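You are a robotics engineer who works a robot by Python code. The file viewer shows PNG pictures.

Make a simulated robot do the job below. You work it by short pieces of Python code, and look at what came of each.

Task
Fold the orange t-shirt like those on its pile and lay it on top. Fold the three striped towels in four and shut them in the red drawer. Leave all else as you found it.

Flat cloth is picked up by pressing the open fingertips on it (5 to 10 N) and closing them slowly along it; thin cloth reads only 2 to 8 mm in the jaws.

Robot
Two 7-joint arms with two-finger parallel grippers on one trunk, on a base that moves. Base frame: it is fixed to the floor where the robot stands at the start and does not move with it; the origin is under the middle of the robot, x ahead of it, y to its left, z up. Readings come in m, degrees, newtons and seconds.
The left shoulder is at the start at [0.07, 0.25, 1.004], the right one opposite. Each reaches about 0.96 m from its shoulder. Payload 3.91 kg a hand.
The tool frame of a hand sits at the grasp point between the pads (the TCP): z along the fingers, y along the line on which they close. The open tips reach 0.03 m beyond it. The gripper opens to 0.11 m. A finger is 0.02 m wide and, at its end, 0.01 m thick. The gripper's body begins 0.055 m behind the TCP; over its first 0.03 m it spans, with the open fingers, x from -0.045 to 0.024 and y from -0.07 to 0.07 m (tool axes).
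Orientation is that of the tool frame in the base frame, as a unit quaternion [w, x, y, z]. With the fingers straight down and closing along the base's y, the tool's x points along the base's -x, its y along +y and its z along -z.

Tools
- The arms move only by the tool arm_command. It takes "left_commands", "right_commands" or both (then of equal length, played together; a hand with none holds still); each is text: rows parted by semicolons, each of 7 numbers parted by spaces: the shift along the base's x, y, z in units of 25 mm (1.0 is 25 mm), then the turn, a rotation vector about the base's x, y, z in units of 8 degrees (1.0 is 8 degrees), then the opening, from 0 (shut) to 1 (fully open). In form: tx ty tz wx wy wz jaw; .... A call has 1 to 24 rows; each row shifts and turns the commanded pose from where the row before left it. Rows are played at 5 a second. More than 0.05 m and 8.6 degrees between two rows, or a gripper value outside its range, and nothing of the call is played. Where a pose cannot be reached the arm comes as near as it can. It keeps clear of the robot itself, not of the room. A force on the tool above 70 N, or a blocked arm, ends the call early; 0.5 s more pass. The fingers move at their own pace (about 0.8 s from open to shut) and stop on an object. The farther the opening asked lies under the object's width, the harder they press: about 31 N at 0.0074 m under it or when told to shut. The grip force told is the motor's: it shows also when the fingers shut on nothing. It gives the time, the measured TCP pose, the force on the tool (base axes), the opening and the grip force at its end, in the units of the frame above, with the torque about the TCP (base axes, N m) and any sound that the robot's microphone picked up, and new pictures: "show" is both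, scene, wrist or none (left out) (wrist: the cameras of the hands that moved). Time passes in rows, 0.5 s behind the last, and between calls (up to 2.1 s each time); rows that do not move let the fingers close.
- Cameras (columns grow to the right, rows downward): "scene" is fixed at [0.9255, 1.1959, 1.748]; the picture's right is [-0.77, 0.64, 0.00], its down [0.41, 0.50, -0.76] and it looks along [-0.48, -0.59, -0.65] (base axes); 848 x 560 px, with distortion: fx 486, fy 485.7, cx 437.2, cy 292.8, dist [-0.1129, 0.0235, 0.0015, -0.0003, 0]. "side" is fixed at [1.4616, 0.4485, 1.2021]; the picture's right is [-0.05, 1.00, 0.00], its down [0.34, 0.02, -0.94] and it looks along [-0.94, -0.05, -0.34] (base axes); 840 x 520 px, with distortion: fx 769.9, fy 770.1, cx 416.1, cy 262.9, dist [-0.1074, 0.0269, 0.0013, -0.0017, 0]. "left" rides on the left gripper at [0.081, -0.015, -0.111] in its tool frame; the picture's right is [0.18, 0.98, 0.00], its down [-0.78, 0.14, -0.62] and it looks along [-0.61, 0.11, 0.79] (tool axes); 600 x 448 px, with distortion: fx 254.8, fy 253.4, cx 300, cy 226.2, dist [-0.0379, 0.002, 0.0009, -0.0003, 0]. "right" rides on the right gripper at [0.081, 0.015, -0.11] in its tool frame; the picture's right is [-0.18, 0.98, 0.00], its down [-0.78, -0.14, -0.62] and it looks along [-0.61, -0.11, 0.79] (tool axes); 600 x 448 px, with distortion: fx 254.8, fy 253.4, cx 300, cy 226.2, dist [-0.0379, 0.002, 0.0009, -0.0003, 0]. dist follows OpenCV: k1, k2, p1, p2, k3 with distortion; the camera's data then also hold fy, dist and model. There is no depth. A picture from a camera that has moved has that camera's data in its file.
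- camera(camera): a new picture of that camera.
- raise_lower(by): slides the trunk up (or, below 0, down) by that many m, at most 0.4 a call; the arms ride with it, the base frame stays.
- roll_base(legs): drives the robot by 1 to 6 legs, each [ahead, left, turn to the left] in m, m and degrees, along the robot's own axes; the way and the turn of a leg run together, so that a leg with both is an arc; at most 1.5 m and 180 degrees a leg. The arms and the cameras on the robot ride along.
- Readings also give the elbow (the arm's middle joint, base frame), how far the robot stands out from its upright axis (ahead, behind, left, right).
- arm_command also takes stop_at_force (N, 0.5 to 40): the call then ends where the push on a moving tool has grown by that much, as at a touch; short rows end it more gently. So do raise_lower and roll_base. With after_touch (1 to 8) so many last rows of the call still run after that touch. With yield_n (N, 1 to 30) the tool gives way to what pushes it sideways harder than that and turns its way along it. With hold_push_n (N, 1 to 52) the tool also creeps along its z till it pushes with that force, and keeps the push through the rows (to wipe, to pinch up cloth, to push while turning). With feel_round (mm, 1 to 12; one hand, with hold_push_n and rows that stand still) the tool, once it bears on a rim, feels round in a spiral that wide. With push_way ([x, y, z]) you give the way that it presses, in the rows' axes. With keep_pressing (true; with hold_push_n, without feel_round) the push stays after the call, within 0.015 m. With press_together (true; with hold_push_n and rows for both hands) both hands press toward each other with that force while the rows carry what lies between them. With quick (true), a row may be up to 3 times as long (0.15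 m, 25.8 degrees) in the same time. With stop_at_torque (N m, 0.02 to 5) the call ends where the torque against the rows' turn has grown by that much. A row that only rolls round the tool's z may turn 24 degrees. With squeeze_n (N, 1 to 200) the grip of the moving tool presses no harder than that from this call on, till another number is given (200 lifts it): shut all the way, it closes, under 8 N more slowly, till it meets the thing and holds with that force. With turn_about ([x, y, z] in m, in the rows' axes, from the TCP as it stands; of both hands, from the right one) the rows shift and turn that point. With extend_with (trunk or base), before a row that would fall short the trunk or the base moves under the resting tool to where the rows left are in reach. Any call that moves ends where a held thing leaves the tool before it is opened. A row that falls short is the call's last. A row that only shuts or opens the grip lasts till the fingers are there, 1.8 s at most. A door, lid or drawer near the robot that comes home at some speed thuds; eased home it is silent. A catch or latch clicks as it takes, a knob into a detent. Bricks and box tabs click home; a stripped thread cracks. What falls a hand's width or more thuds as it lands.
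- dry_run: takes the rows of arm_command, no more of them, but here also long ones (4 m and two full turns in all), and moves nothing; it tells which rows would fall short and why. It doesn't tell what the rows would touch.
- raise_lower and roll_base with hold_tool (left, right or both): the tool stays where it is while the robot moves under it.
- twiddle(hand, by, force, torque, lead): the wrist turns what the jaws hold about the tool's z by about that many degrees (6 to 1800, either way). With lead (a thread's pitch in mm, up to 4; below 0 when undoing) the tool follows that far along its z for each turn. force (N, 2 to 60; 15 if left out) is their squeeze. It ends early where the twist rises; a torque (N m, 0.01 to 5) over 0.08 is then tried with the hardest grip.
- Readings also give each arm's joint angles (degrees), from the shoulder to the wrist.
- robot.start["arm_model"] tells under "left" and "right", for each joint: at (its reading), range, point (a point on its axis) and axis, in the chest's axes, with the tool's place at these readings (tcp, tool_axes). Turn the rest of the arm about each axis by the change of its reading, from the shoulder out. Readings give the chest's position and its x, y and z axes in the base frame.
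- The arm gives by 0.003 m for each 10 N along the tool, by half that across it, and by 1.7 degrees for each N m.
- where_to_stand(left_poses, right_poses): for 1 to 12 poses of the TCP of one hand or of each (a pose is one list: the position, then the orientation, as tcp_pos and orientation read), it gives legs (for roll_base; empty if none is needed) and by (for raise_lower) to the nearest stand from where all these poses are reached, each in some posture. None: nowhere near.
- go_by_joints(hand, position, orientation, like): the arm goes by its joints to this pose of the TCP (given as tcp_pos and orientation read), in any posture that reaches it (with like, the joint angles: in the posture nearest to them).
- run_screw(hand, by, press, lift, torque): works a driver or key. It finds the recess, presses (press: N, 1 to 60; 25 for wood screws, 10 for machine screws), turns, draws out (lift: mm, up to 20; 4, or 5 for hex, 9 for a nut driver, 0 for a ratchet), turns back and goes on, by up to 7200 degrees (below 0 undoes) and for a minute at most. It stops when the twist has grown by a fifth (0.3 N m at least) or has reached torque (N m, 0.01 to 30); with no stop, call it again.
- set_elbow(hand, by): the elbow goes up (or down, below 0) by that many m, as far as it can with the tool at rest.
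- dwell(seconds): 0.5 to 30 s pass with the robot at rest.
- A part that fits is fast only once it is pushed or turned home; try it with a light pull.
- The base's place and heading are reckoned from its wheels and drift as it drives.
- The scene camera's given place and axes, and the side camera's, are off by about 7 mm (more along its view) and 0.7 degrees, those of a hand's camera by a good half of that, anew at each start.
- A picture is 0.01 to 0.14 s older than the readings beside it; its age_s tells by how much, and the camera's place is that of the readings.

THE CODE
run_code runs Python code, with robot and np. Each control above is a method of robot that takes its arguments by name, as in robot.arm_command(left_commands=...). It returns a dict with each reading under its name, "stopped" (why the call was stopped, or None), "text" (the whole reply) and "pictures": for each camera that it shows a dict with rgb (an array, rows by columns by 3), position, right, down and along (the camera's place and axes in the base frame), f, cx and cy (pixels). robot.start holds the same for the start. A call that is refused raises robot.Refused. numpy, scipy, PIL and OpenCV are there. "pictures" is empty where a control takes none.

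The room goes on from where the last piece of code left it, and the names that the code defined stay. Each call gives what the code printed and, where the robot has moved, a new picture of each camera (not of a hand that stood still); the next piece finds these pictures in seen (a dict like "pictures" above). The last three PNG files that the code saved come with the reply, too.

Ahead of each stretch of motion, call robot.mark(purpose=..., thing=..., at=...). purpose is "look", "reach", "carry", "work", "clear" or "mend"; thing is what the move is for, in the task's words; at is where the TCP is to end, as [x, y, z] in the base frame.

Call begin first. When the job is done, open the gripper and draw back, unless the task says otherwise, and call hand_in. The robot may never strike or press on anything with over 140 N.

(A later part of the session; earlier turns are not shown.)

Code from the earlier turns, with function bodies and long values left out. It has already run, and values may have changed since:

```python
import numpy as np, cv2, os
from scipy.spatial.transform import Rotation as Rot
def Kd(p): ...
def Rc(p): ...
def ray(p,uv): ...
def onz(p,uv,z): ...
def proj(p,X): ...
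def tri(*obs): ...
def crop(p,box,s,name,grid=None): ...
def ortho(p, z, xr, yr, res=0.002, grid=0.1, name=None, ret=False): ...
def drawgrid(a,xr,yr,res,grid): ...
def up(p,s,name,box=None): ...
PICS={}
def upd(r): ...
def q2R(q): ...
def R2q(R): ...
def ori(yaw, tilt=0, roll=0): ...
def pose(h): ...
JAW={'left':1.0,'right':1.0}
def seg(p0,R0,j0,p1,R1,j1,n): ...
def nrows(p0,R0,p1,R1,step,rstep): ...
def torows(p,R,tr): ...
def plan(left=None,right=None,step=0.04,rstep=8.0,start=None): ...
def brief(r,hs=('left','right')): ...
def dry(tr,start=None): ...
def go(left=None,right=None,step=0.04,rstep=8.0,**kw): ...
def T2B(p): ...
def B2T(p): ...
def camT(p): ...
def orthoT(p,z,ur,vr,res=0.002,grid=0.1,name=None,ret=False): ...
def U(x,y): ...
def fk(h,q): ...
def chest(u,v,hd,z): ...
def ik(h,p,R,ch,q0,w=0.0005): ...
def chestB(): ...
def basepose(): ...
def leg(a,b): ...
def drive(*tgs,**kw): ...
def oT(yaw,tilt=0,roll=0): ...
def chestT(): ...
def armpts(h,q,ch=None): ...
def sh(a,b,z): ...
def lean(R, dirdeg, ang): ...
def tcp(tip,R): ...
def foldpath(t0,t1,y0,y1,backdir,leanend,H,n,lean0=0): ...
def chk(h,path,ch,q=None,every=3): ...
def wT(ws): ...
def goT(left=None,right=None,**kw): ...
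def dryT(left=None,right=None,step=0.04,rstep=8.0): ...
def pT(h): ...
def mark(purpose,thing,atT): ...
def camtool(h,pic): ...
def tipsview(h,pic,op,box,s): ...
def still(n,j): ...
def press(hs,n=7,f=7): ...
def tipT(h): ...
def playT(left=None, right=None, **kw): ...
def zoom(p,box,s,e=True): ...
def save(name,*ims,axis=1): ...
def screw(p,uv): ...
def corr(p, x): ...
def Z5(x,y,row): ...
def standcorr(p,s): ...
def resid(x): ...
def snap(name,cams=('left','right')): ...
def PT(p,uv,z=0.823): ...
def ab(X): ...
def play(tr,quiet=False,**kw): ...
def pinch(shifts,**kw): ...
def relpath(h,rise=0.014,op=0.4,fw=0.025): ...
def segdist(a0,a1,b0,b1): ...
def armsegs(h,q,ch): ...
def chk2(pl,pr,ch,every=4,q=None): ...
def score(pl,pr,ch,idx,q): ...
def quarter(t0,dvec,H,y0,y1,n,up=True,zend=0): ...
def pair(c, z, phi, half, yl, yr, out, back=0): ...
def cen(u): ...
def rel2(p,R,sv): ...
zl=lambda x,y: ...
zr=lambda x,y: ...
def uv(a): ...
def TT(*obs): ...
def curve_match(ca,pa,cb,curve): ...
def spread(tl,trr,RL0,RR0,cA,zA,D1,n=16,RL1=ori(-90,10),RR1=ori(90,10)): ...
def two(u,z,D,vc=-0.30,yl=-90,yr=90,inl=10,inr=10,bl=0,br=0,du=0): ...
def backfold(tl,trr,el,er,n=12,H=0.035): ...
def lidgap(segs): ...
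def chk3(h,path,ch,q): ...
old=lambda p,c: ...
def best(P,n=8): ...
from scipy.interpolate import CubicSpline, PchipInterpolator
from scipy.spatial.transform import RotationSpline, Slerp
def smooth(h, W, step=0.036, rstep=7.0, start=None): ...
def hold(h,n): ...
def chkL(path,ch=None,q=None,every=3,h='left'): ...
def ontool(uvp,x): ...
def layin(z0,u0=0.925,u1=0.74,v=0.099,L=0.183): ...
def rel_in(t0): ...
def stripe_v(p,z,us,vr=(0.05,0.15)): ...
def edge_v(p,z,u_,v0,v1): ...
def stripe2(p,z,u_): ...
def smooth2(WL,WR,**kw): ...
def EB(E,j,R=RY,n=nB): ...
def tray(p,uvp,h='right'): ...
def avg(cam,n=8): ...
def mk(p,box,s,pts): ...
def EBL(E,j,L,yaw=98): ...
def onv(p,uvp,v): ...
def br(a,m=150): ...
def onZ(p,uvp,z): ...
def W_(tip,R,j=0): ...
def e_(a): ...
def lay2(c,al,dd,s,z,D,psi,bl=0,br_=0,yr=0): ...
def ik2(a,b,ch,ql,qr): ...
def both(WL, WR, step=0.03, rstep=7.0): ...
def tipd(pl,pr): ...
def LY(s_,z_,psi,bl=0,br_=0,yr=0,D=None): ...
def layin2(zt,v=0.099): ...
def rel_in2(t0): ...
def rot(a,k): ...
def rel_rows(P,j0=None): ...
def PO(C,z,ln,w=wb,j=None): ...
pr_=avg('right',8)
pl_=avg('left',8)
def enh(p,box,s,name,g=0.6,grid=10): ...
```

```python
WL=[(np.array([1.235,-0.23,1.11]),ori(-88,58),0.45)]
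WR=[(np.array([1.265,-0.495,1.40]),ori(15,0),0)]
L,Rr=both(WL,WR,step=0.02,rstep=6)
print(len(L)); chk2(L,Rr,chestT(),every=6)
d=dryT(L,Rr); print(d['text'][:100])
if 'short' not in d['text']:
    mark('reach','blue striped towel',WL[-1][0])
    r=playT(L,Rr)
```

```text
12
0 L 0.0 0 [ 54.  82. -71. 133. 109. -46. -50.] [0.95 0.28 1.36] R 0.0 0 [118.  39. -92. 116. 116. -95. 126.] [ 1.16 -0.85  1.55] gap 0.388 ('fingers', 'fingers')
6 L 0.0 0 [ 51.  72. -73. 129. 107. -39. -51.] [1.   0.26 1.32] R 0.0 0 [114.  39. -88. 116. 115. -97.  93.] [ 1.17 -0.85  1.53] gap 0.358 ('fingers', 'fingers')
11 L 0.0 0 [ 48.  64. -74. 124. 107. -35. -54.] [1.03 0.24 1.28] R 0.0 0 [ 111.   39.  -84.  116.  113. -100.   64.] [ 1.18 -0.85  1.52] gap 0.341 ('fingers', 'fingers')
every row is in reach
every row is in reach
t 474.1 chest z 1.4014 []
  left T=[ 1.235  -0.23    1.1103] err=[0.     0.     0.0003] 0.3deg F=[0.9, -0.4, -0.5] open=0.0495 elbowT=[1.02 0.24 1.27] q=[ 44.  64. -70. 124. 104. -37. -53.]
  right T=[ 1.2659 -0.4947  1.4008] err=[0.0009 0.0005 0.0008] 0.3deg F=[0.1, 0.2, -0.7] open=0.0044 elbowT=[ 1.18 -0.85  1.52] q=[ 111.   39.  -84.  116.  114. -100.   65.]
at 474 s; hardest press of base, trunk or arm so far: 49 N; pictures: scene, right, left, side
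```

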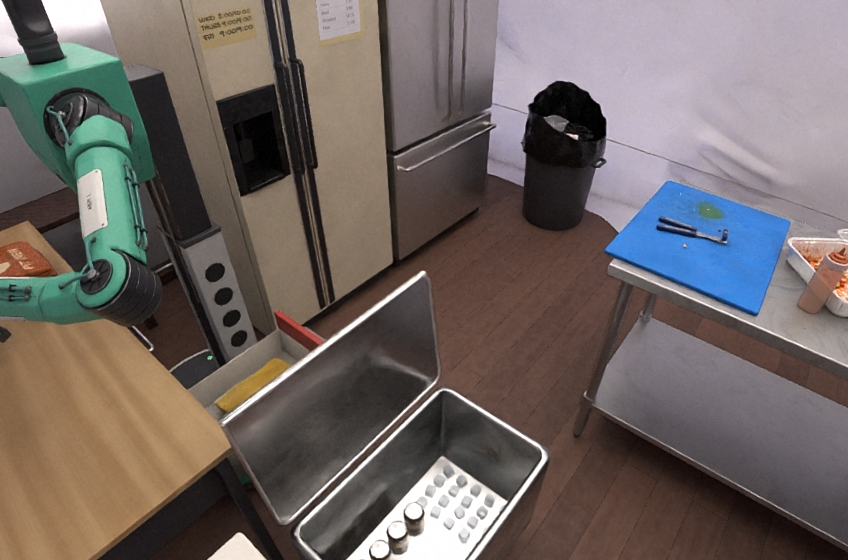

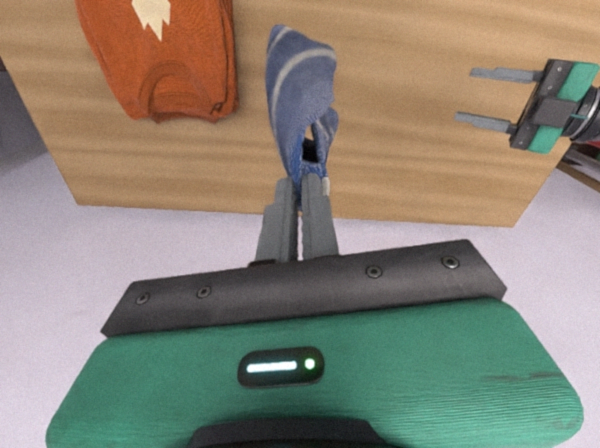

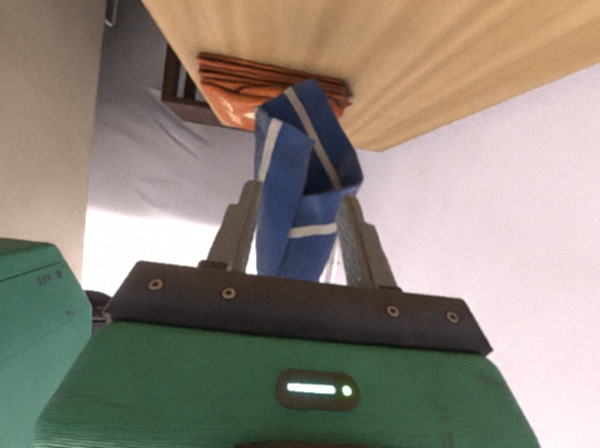

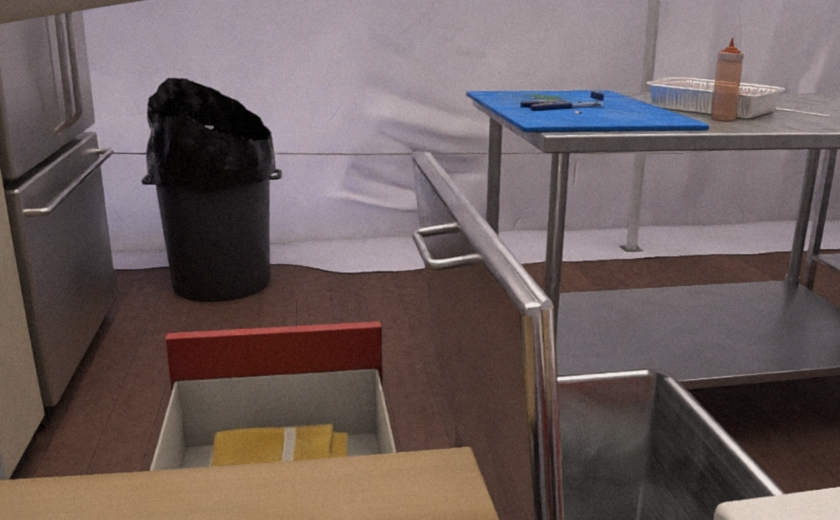

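```python
pl_=avg('left',3); pr_=avg('right',3); PICS['b11_right']=pr_; PICS['b11_left']=pl_
enh(pl_,(220,40,380,290),5,'a.png',grid=20); enh(pr_,(230,0,390,220),5,'b.png',grid=20)
```

```text
at 478 s; hardest press of base, trunk or arm so far: 49 N; pictures: a.png, b.png
```

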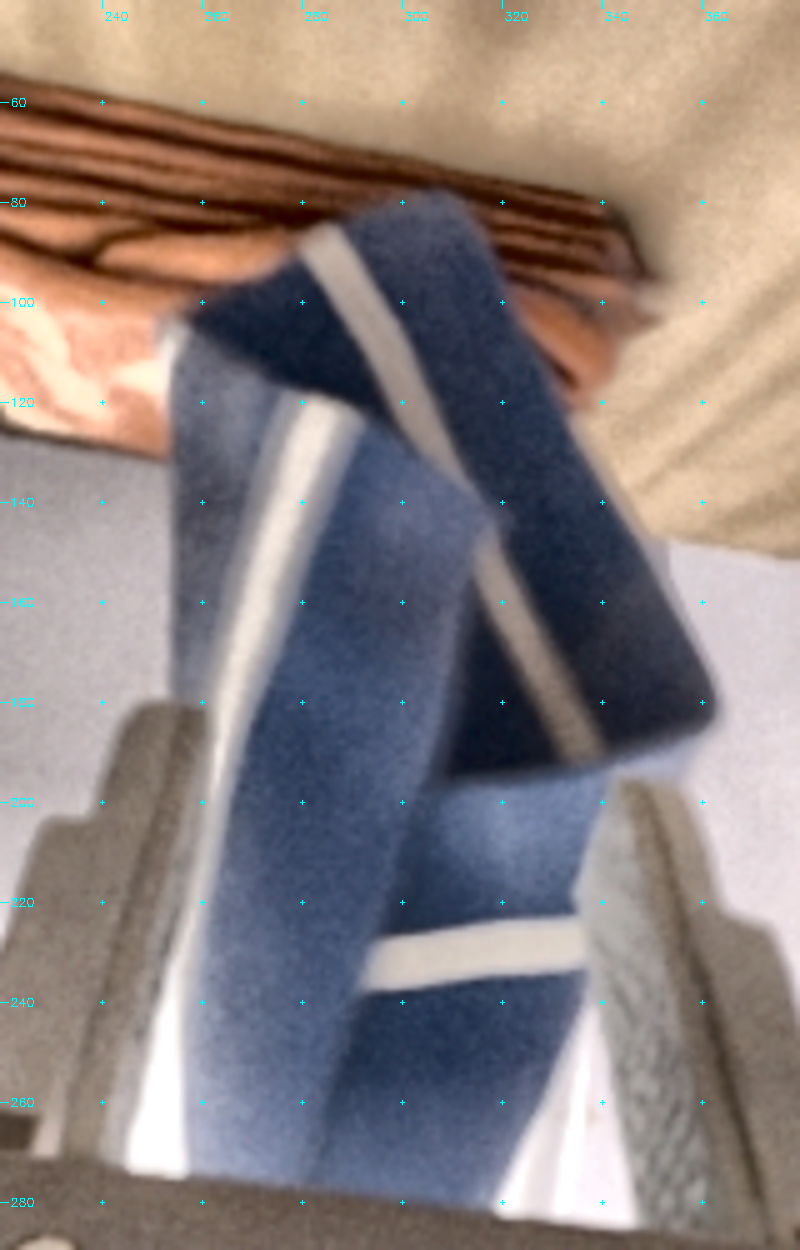

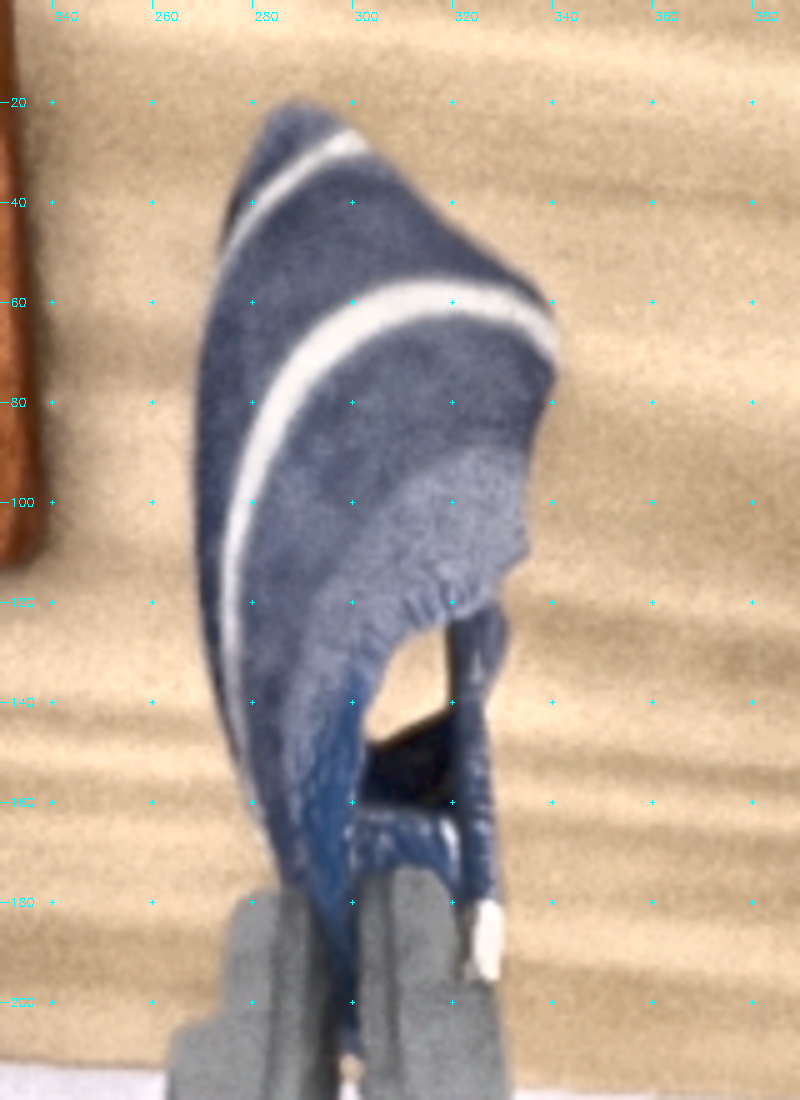

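```python
snap('b12',('left','right')); pl_,pr_=PICS['b12_left'],PICS['b12_right']
crop(pl_,(240,70,370,250),6,'a.png',grid=10); crop(pr_,(260,10,360,190),6,'b.png',grid=10)
```

```text
at 478 s; hardest press of base, trunk or arm so far: 49 N; pictures: a.png, b.png
```

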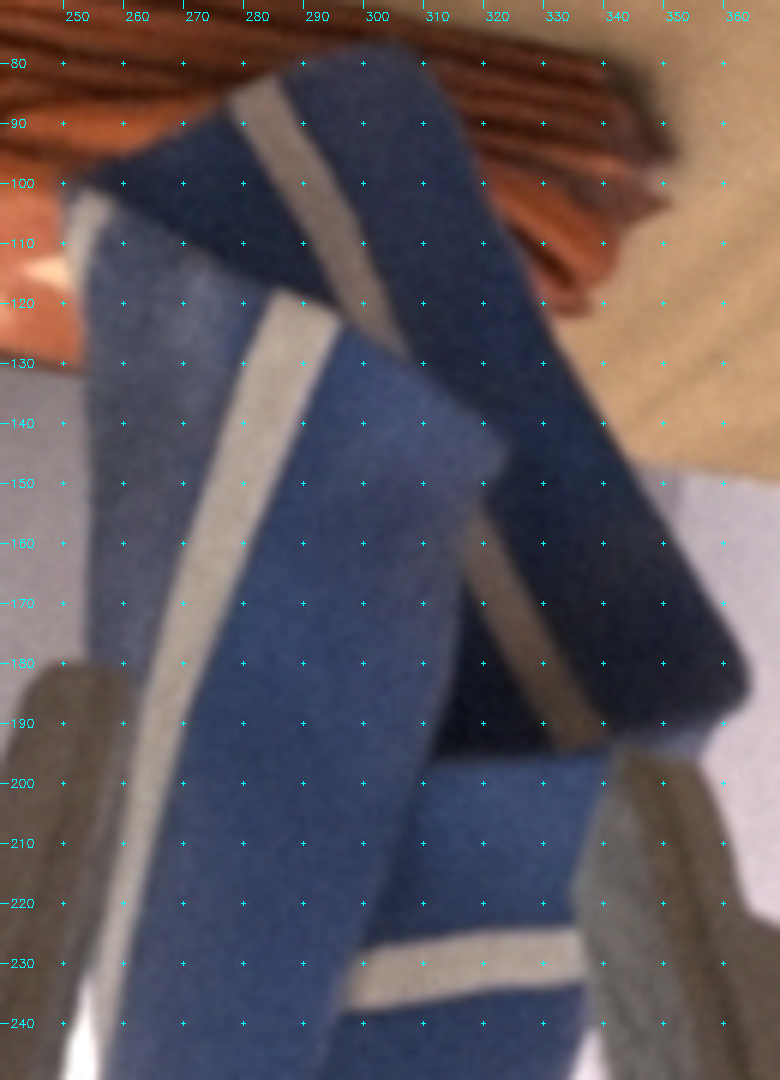

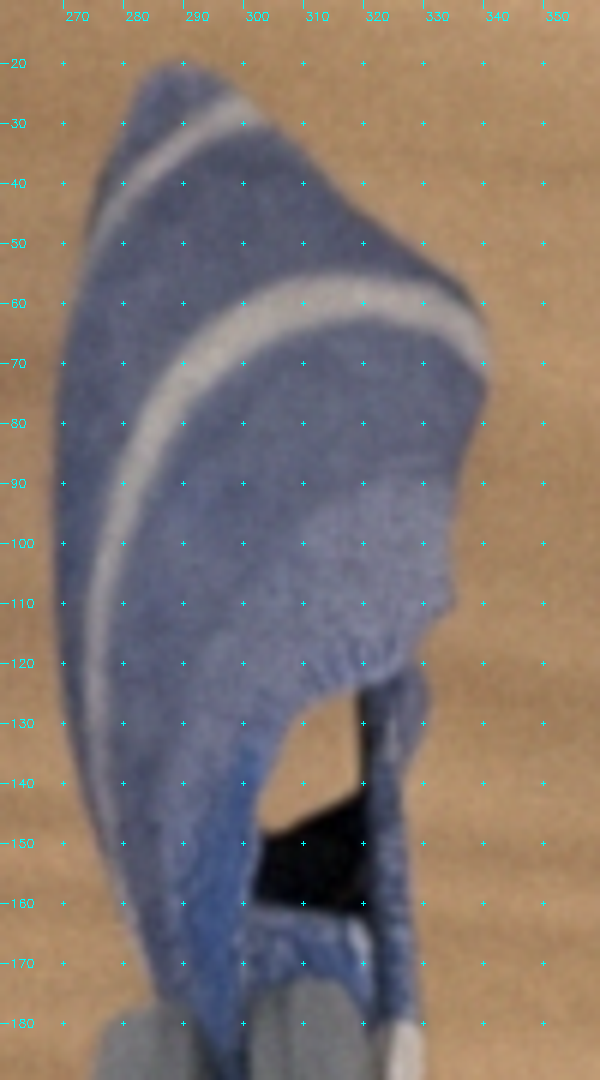

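```python
print('stripe1',TT((pl_,(291,120)),(pr_,(341,69))))
print('stripe2',TT((pl_,(256,102)),(pr_,(301,27))))
sil=[(341,72),(338,80),(335,90),(334.5,100),(335,110),(327,119),(320,123),(308,128),(302,145),(298,170)]
print('corner',curve_match(pl_,(325,144),pr_,sil))
for q in [(310,133),(317,165),(311,195),(302,222),(293,245)]: print(q,curve_match(pl_,q,pr_,sil))
for v in (-0.42,-0.44,-0.46,-0.48):
    X=onv(pl_,(325,144),v); print(X,proj(pr_,T2B(X)))
```

```text
stripe1 (array([ 1.2306, -0.426 ,  0.9932]), [0.0003, 0.0003])
stripe2 (array([ 1.1763, -0.5009,  0.9533]), [0.0012, 0.0012])
corner ((array([ 1.2798, -0.4319,  1.0136]), [0.0001, 0.0001]), (np.float64(334.55172413793105), np.float64(101.03448275862068)))
(310, 133) ((array([ 1.258 , -0.4317,  1.0033]), [0.0, 0.0]), (np.float64(335.9310344827586), np.float64(86.89655172413794)))
(317, 165) ((array([ 1.2741, -0.4358,  1.0418]), [0.0001, 0.0001]), (np.float64(334.5344827586207), np.float64(100.6896551724138)))
(311, 195) ((array([ 1.273 , -0.4401,  1.0825]), [0.0001, 0.0001]), (np.float64(334.7586206896552), np.float64(105.17241379310344)))
(302, 222) ((array([ 1.2671, -0.4452,  1.1214]), [0.0001, 0.0001]), (np.float64(334.82758620689657), np.float64(106.55172413793103)))
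(293, 245) ((array([ 1.26  , -0.4501,  1.1561]), [0.0001, 0.0001]), (np.float64(334.82758620689657), np.float64(106.55172413793103)))
[ 1.2777 -0.42    1.0165] [341.4691 100.7847]
[ 1.2814 -0.44    1.0117] [329.841 101.387]
[ 1.285  -0.46    1.0068] [318.4555 101.9966]
[ 1.2887 -0.48    1.002 ] [307.3101 102.6125]
at 478 s; hardest press of base, trunk or arm so far: 49 N; pictures: none, as the robot has not moved
```

```python
cp=np.array([1.2087,-0.465,1.013]); RLg=ori(-112,72)
pre=cp+[0,0,0.008]-0.10*RLg.apply([0,0,1])
WL=[W_(pre,RLg,0.4)]
WR=[(np.array([1.266,-0.495,1.401]),ori(90,0),0)]
L,Rr=both(WL,WR,step=0.02,rstep=5.5)
# ease in and out
def ease(path,start,n):
    P=np.array([start[0]]+[w[0] for w in path]); Rs=Rot.concatenate([start[1]]+[w[1] for w in path]); J=np.array([start[2]]+[w[2] for w in path]); t=np.linspace(0,1,len(P))
    s=np.linspace(0,1,n+1)[1:]; s=0.35*s+0.65*(0.5-0.5*np.cos(np.pi*s)); s=np.clip(s,0,1)
    Pp=PchipInterpolator(t,P)(s); R_=Slerp(t,Rs)(s); return [(Pp[i],R_[i],float(np.interp(s[i],t,J))) for i in range(n)]
L=ease(L,(*pT('left'),JAW['left']),15); Rr=ease(Rr,(*pT('right'),0),15)
print(len(L)); chk2(L,Rr,chestT(),every=7)
d=dryT(L,Rr); print(d['text'][:100])
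if 'short' not in d['text']:
    mark('reach','blue striped towel',WL[-1][0])
    r=playT(L,Rr)
```

```text
15
0 L 0.0 0 [ 44.  63. -70. 123. 106. -37. -55.] [1.03 0.23 1.26] R 0.0 0 [ 111.   38.  -84.  115.  113. -100.   62.] [ 1.18 -0.85  1.52] gap 0.34 ('fingers', 'fingers')
7 L 0.0 0 [ 41.  49. -68. 112. 116. -46. -71.] [1.07 0.18 1.2 ] R 0.0 0 [ 107.   38.  -79.  115.  112. -103.   25.] [ 1.19 -0.85  1.5 ] gap 0.313 ('body', 'fingers')
14 L 0.0 0 [ 41.  37. -67. 100. 122. -56. -83.] [1.1  0.11 1.16] R 0.0 0 [ 104.   37.  -75.  115.  110. -106.   -8.] [ 1.2  -0.84  1.48] gap 0.298 ('body', 'fingers')
every row is in reach
every row is in reach
t 481.6 chest z 1.4017 []
  left T=[ 1.2554 -0.351   1.0617] err=[ 0.0005 -0.0005  0.0005] 0.4deg F=[1.5, -2.3, 0.6] open=0.0435 elbowT=[1.1  0.12 1.16] q=[ 41.  38. -68. 101. 123. -55. -82.]
  right T=[ 1.2656 -0.494   1.401 ] err=[-0.0006  0.0009  0.    ] 0.4deg F=[-0.2, 0.0, -0.3] open=0.0043 elbowT=[ 1.19 -0.85  1.5 ] q=[ 107.   38.  -78.  116.  112. -103.   -8.]
at 482 s; hardest press of base, trunk or arm so far: 49 N; pictures: scene, right, left, side
```

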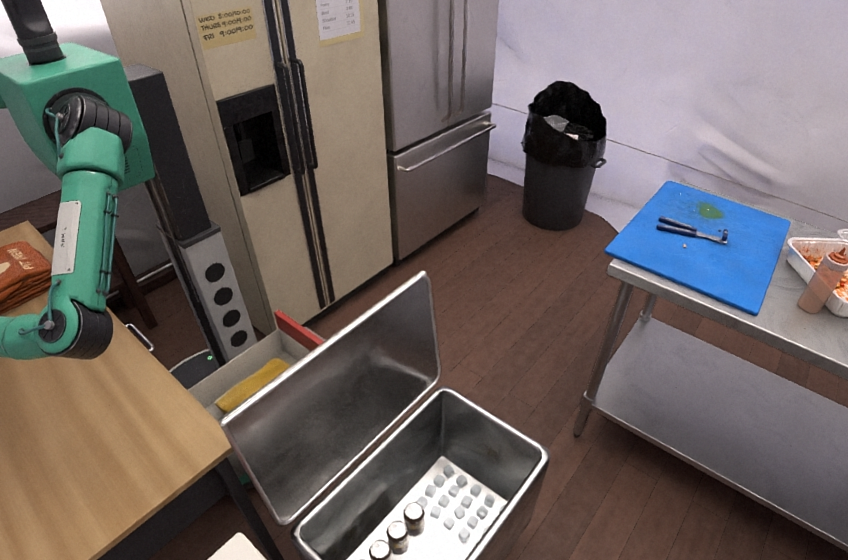

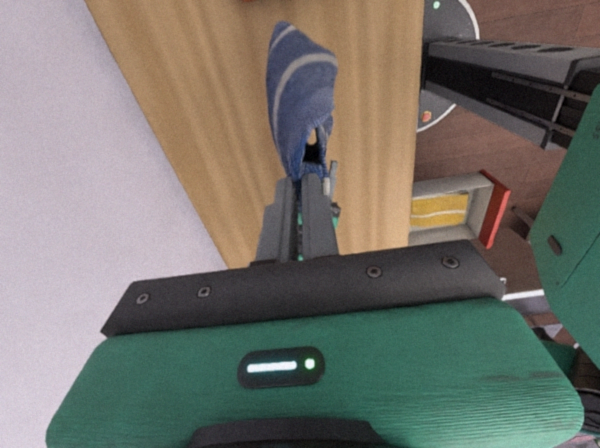

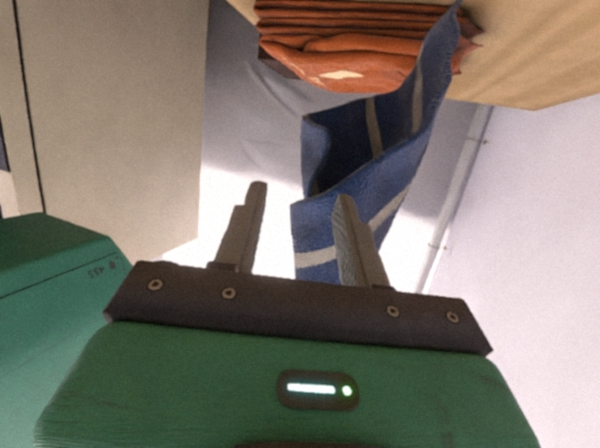

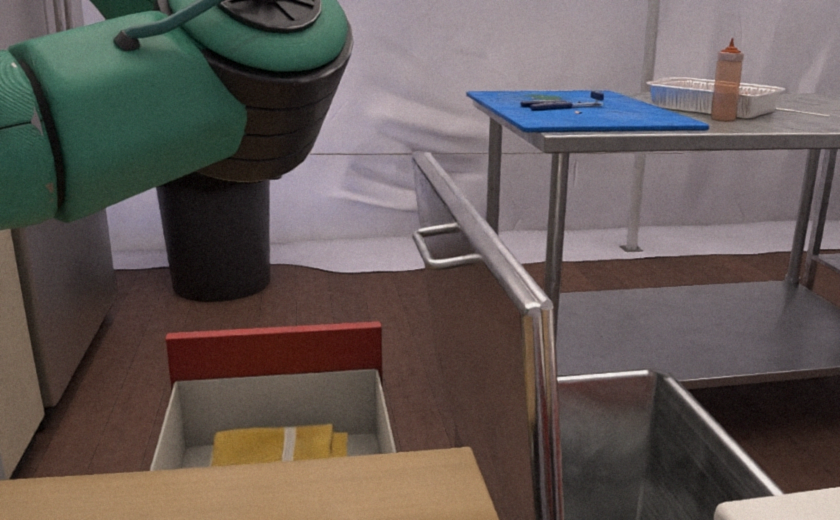

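```python
snap('b13',('left','right')); pl_,pr_=PICS['b13_left'],PICS['b13_right']
crop(pl_,(200,20,420,290),4,'a.png',grid=20); crop(pr_,(240,0,380,200),5,'b.png',grid=10)
```

```text
at 482 s; hardest press of base, trunk or arm so far: 49 N; pictures: a.png, b.png
```

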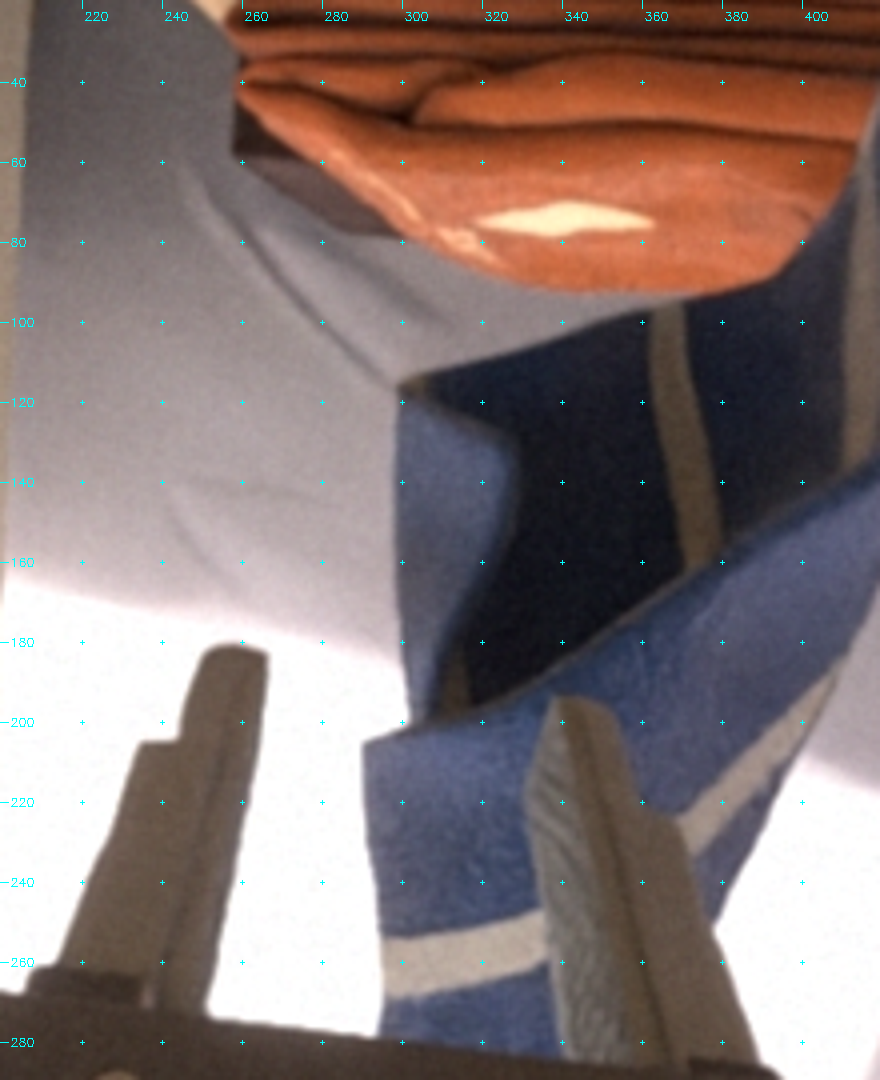

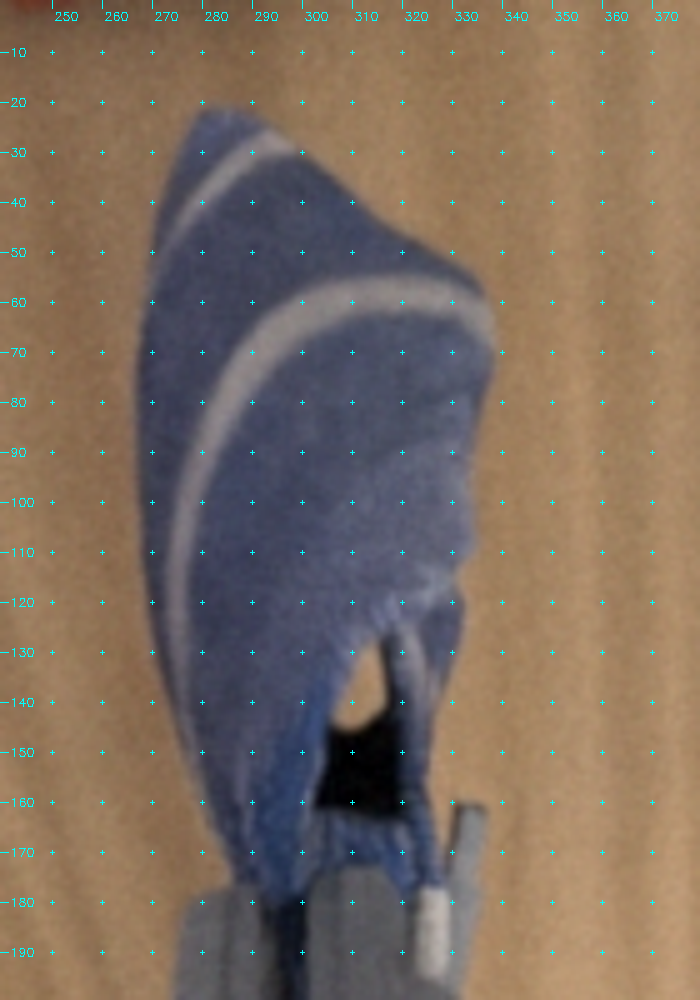

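```python
snap('b14',('left','right')); pl_,pr_=PICS['b14_left'],PICS['b14_right']
crop(pl_,(270,90,380,230),7,'a.png',grid=10); crop(pr_,(290,40,360,150),8,'b.png',grid=10)
```

```text
at 482 s; hardest press of base, trunk or arm so far: 49 N; pictures: a.png, b.png
```

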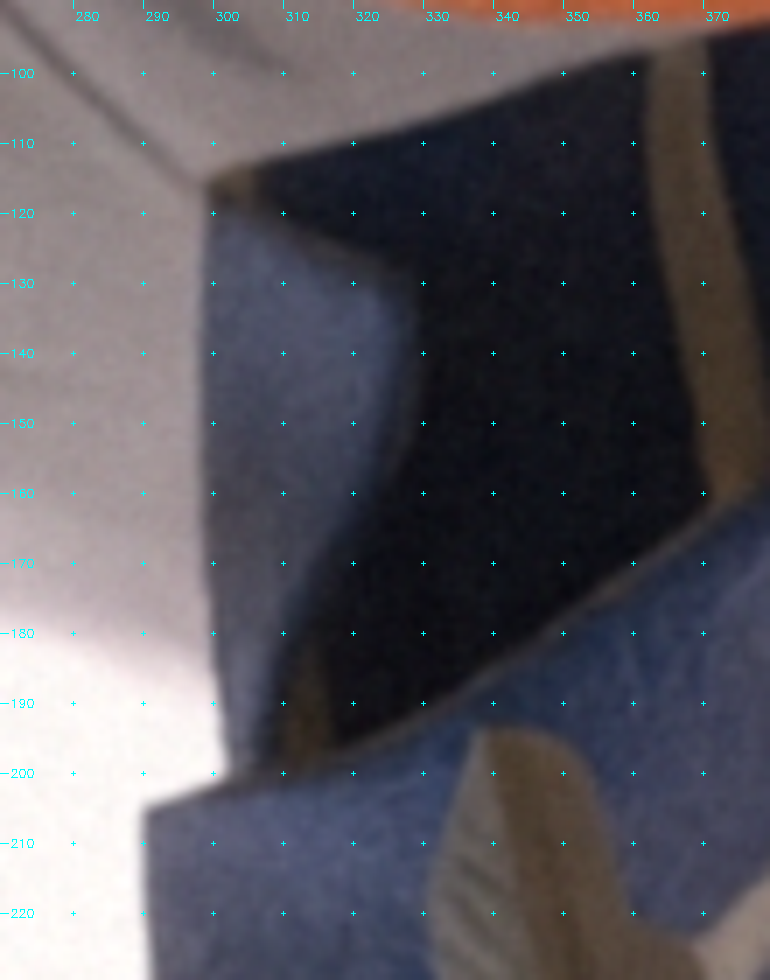

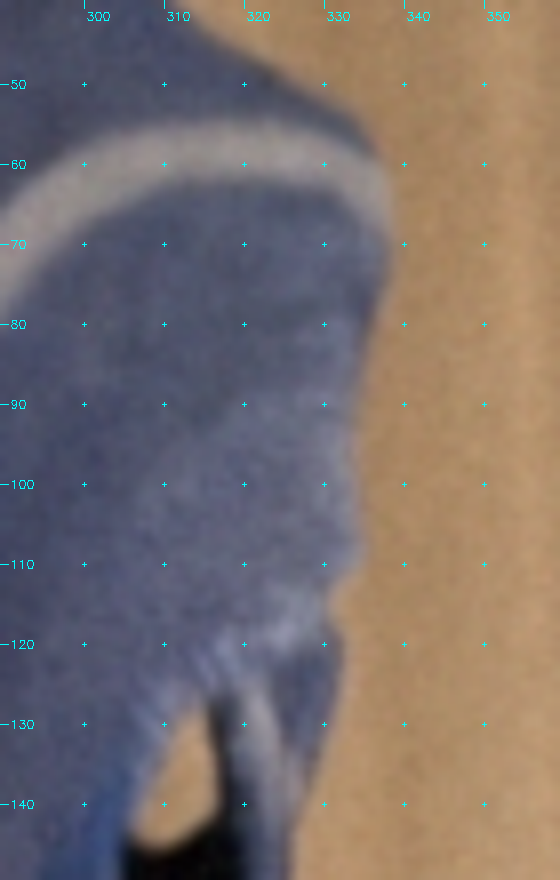

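```python
S1,e=TT((pl_,(302,116)),(pr_,(338.5,66))); print('stripe1',S1,e)
print('stripe2',TT((pl_,(367,96)),(pr_,(297,27))))
print('short corner',TT((pl_,(290,205.5)),(pr_,(332,119))))
print(B2T(pl_['position']))
for v in (-0.44,-0.45,-0.46,-0.47,-0.48,-0.49):
    X=onv(pl_,(329,130),v); print(X,proj(pr_,T2B(X)),np.linalg.norm(X-S1),np.linalg.norm(X-tipT('right')))
sil=[(338.5,68),(336,80),(334,90),(334,100),(335,109),(330,115)]
for q in [(329,130),(327,150),(321,165),(311,182),(307,198)]: print(q,curve_match(pl_,q,pr_,sil))
```

```text
stripe1 [ 1.1921 -0.5135  0.9923] [0.0002, 0.0002]
stripe2 (array([ 1.2509, -0.5816,  0.9526]), [0.0024, 0.0024])
short corner (array([ 1.218 , -0.4488,  1.0763]), [0.0015, 0.0015])
[ 1.2907 -0.2274  1.0126]
[ 1.2417 -0.44    1.0048] [316.9342 115.781 ] 0.08954868738261756 0.3708764834537582
[ 1.2394 -0.45    1.0045] [317.3771 110.0494] 0.0801054344322562 0.3700775549534074
[ 1.2371 -0.46    1.0041] [317.8299 104.1845] 0.07089199038238406 0.3695623192950323
[ 1.2348 -0.47    1.0037] [318.2929  98.1825] 0.062010873533085355 0.3693319637755707
[ 1.2325 -0.48    1.0034] [318.7663  92.0394] 0.05362744664312646 0.36938702136252727
[ 1.2302 -0.49    1.003 ] [319.2503  85.751 ] 0.046014542176916175 0.3697273645498878
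(329, 130) ((array([ 1.2292, -0.4405,  1.0062]), [0.0122, 0.0122]), (np.float64(330.0), np.float64(115.0)))
(327, 150) ((array([ 1.23  , -0.4447,  1.0221]), [0.012, 0.012]), (np.float64(330.0), np.float64(115.0)))
(321, 165) ((array([ 1.2288, -0.448 ,  1.0354]), [0.0099, 0.0099]), (np.float64(330.0), np.float64(115.0)))
(311, 182) ((array([ 1.2259, -0.4515,  1.052 ]), [0.0058, 0.0058]), (np.float64(330.0), np.float64(115.0)))
(307, 198) ((array([ 1.2155, -0.4935,  1.0773]), [0.004, 0.004]), (np.float64(334.0), np.float64(90.0)))
at 482 s; hardest press of base, trunk or arm so far: 49 N; pictures: none, as the robot has not moved
```

```python
RLg=ori(-112,81); tg=np.array([1.2185,-0.494,1.0125]); zt=RLg.apply([0,0,1])
W=[W_(tg-0.085*zt+[0,0,0.003],ori(-112,79),0.4),W_(tg-0.04*zt,RLg,0.4),W_(tg-0.008*zt,RLg,0.4),W_(tg,RLg,0.4)]
path=smooth('left',W,step=0.016,rstep=5)
chkL(path,every=4)
d=dryT(path); print(d['text'][:100])
if 'short' not in d['text']:
    mark('reach','blue striped towel',W[-1][0])
    r=playT(path)
    snap('b15',('left','right')); pl_,pr_=PICS['b15_left'],PICS['b15_right']
    crop(pl_,(200,90,420,290),4.5,'a.png',grid=20); crop(pr_,(270,30,380,170),7,'b.png',grid=10)
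```

```text
0 [ 1.26 -0.36  1.05] 0.0 0 [ 40.  35. -67.  97. 124. -56. -86.] [1.11 0.1  1.15] lid 0.253 gap 0.307 ('body', 'fingers')
4 [ 1.25 -0.41  1.03] 0.0 0 [ 36.  28. -67.  90. 126. -56. -91.] [1.1  0.06 1.11] lid 0.27 gap 0.312 ('body', 'fingers')
8 [ 1.23 -0.47  1.02] 0.0 0 [ 35.  22. -70.  89. 124. -51. -90.] [1.11 0.02 1.1 ] lid 0.295 gap 0.302 ('body', 'fingers')
every row is in reach
every row is in reach
t 484.8 chest z 1.4013 []
  left T=[ 1.2291 -0.467   1.017 ] err=[-0.0004 -0.0005 -0.0002] 0.5deg F=[1.3, -2.5, 0.8] open=0.0435 elbowT=[1.11 0.02 1.1 ] q=[ 36.  22. -70.  90. 124. -51. -90.]
at 485 s; hardest press of base, trunk or arm so far: 49 N; pictures: scene, left, side, a.png, b.png
```

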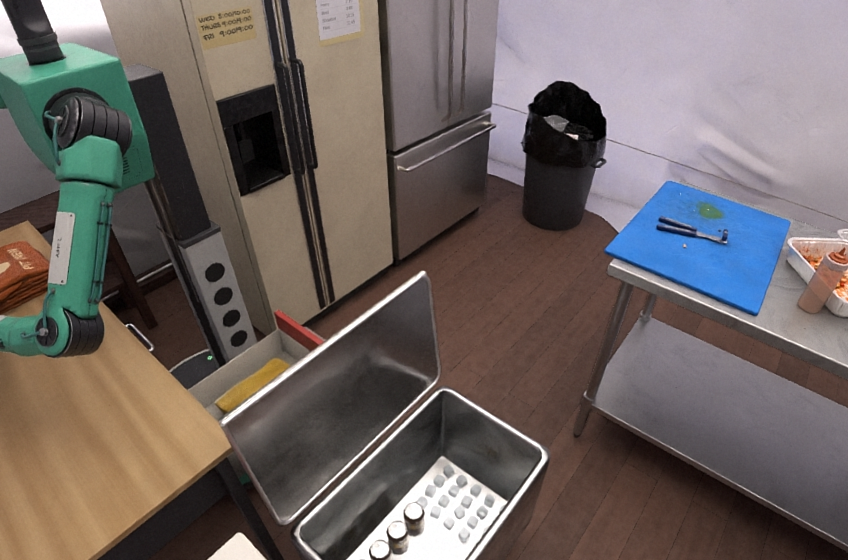

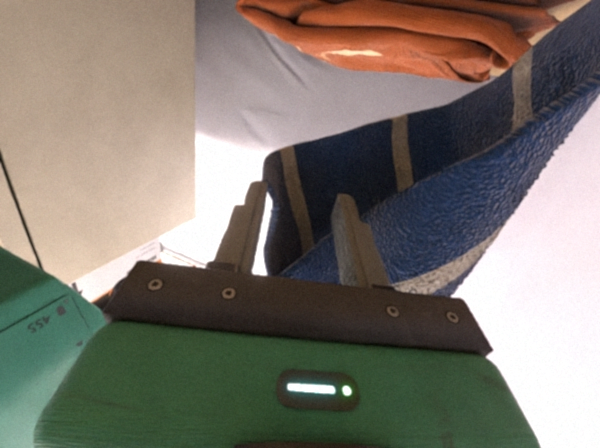

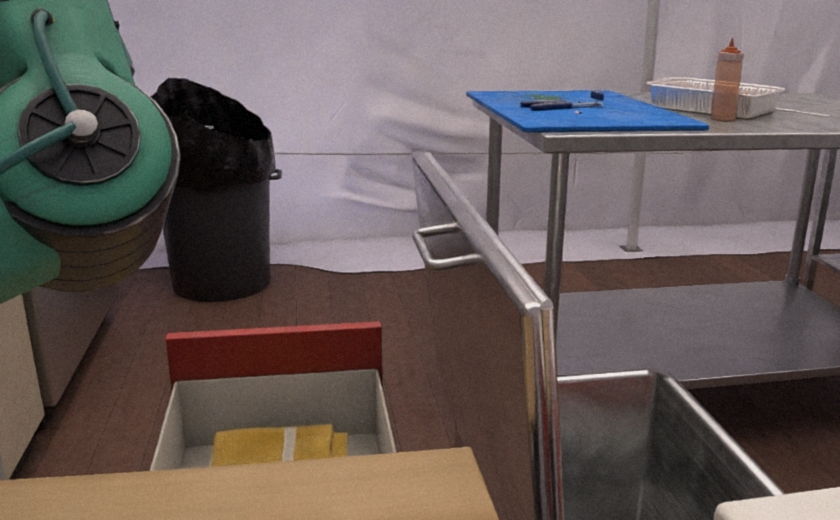

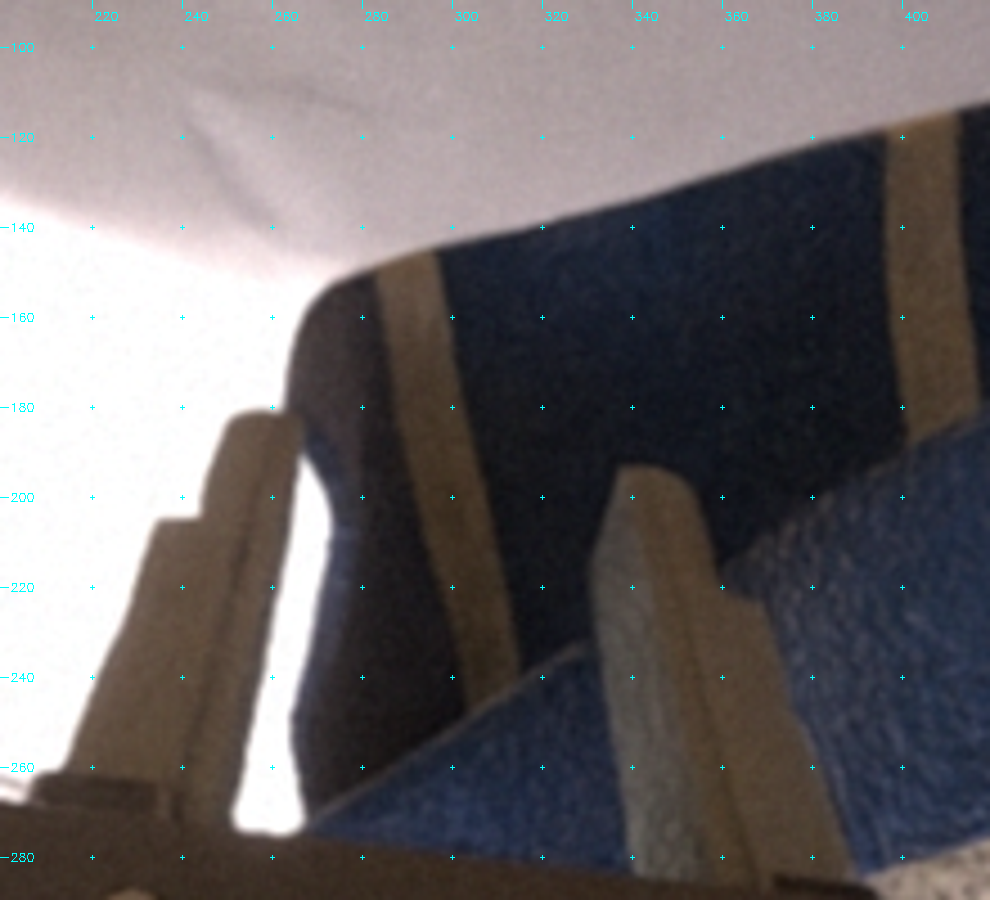

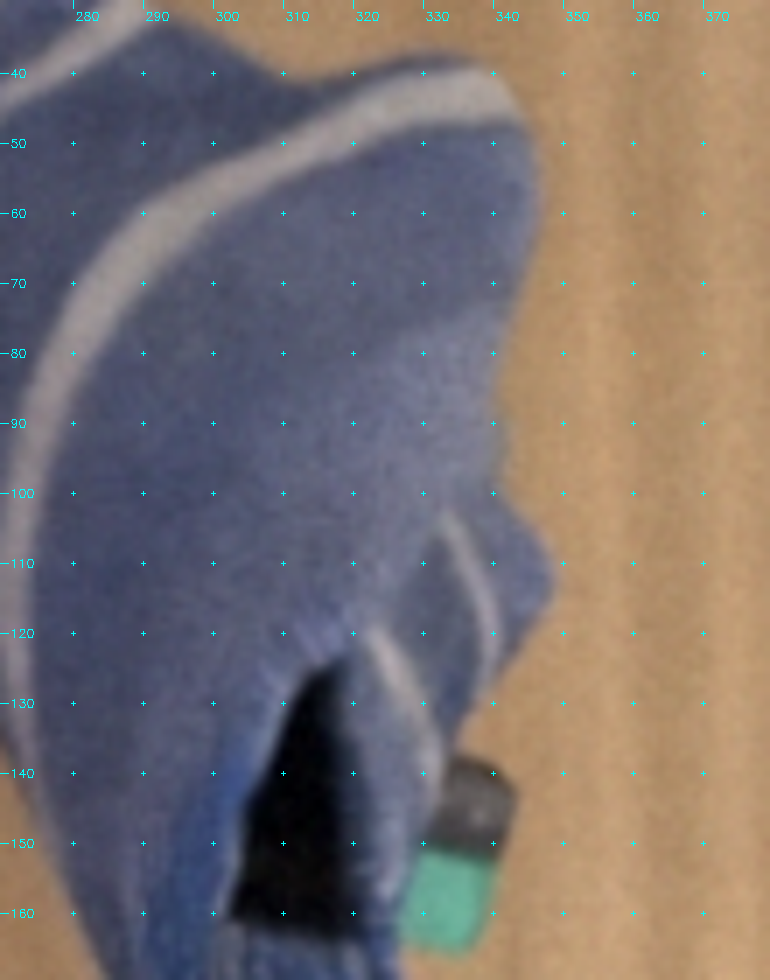

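```python
pl_=avg('left',4); pr_=avg('right',4); PICS['b16_right']=pr_; PICS['b16_left']=pl_
enh(pl_,(220,120,360,290),7,'a.png',grid=10); enh(pr_,(250,0,380,190),6,'b.png',grid=10)
t=tipT('left'); R=pT('left')[1]
for y in (-0.027,0.027): print(t+R.apply([0,y,0]),proj(pr_,T2B(t+R.apply([0,y,0]))),proj(pl_,T2B(t+R.apply([0,y,0]))))
```

```text
[ 1.1928 -0.4841  1.0123] [341.2059  86.441 ] [255.9569 194.9102]
[ 1.2428 -0.5046  1.0121] [311.1961  79.1832] [339.7096 207.6326]
at 488 s; hardest press of base, trunk or arm so far: 49 N; pictures: a.png, b.png
```

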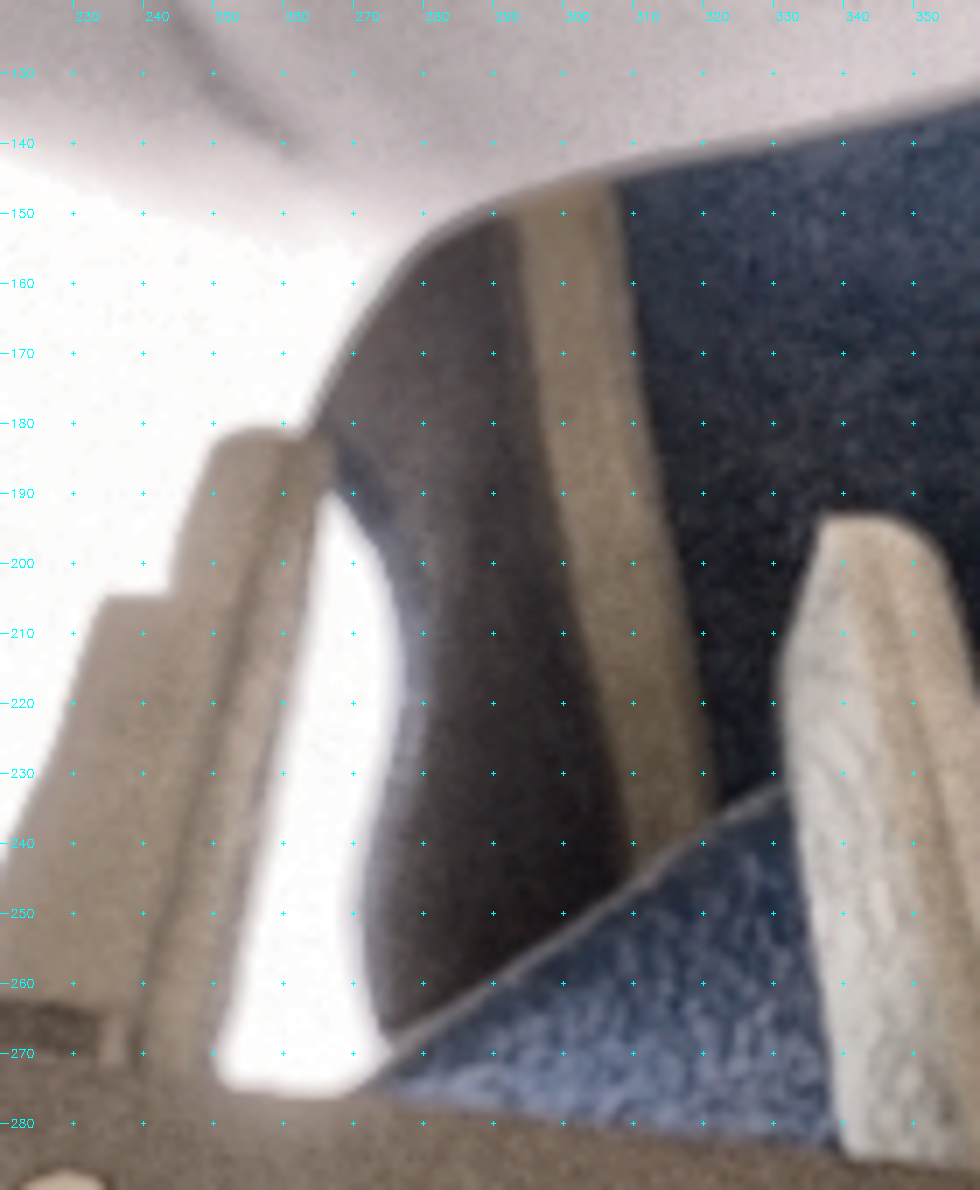

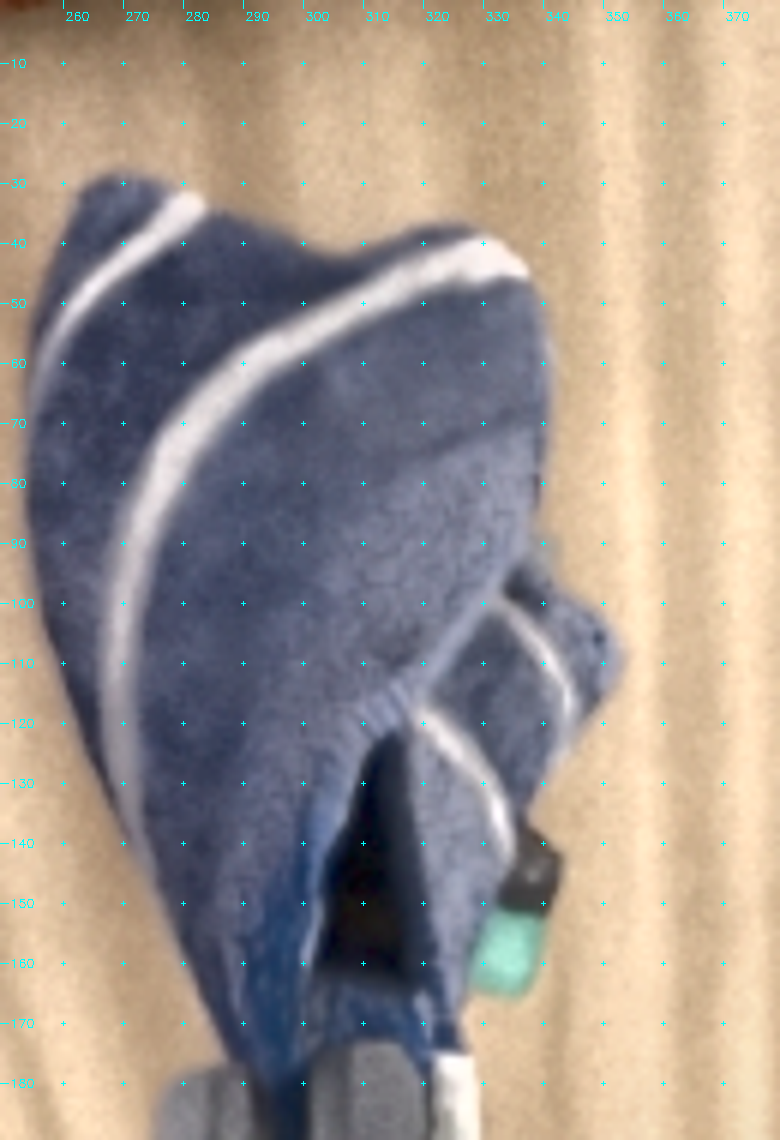

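```python
S1,e=TT((pl_,(300,146)),(pr_,(335,42))); print('stripe1',S1,e)
sil=[(338,46),(340.5,55),(341.5,65),(340,78),(338,88),(333,98),(319,114)]
for q in [(280,154),(270,168),(263,181),(273,197),(277,215),(272,250)]: print(q,curve_match(pl_,q,pr_,sil))
for v in (-0.485,-0.49,-0.5,-0.51):
    X=onv(pl_,(262,183),v); print(X,proj(pr_,T2B(X)),np.linalg.norm(X-S1),R.inv().apply(X-t))
print('S1 in tool',R.inv().apply(S1-t))
```

```text
stripe1 [ 1.1937 -0.5499  0.9895] [0.0006, 0.0006]
(280, 154) ((array([ 1.2205, -0.448 ,  0.9743]), [0.0, 0.0]), (np.float64(326.2413793103448), np.float64(105.72413793103448)))
(270, 168) ((array([ 1.2127, -0.4569,  0.9841]), [0.0, 0.0]), (np.float64(330.1034482758621), np.float64(101.3103448275862)))
(263, 181) ((array([ 1.2028, -0.4714,  0.997 ]), [0.0, 0.0]), (np.float64(335.2413793103448), np.float64(93.51724137931035)))
(273, 197) ((array([ 1.1919, -0.513 ,  1.0233]), [0.0, 0.0]), (np.float64(341.08620689655174), np.float64(68.58620689655173)))
(277, 215) ((array([ 1.2193, -0.4581,  1.0071]), [0.0, 0.0]), (np.float64(327.6896551724138), np.float64(104.06896551724138)))
(272, 250) ((array([ 1.1991, -0.5089,  1.0662]), [0.0, 0.0]), (np.float64(340.2586206896552), np.float64(75.75862068965517)))
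[ 1.1956 -0.485   1.0038] [338.9881  85.3492] 0.06644535397990499 [ 0.0084 -0.0241  0.0012]
[ 1.1931 -0.49    1.0058] [340.2683  82.1947] 0.06204942561246063 [ 0.0055 -0.0245  0.0063]
[ 1.1881 -0.5     1.0099] [342.9086  75.6906] 0.054146663047809955 [-0.0003 -0.0253  0.0167]
[ 1.1832 -0.51    1.0139] [345.6608  68.9137] 0.047911458037040715 [-0.006  -0.0261  0.027 ]
S1 in tool [ 0.0127 -0.0011  0.0634]
at 488 s; hardest press of base, trunk or arm so far: 49 N; pictures: none, as the robot has not moved
```

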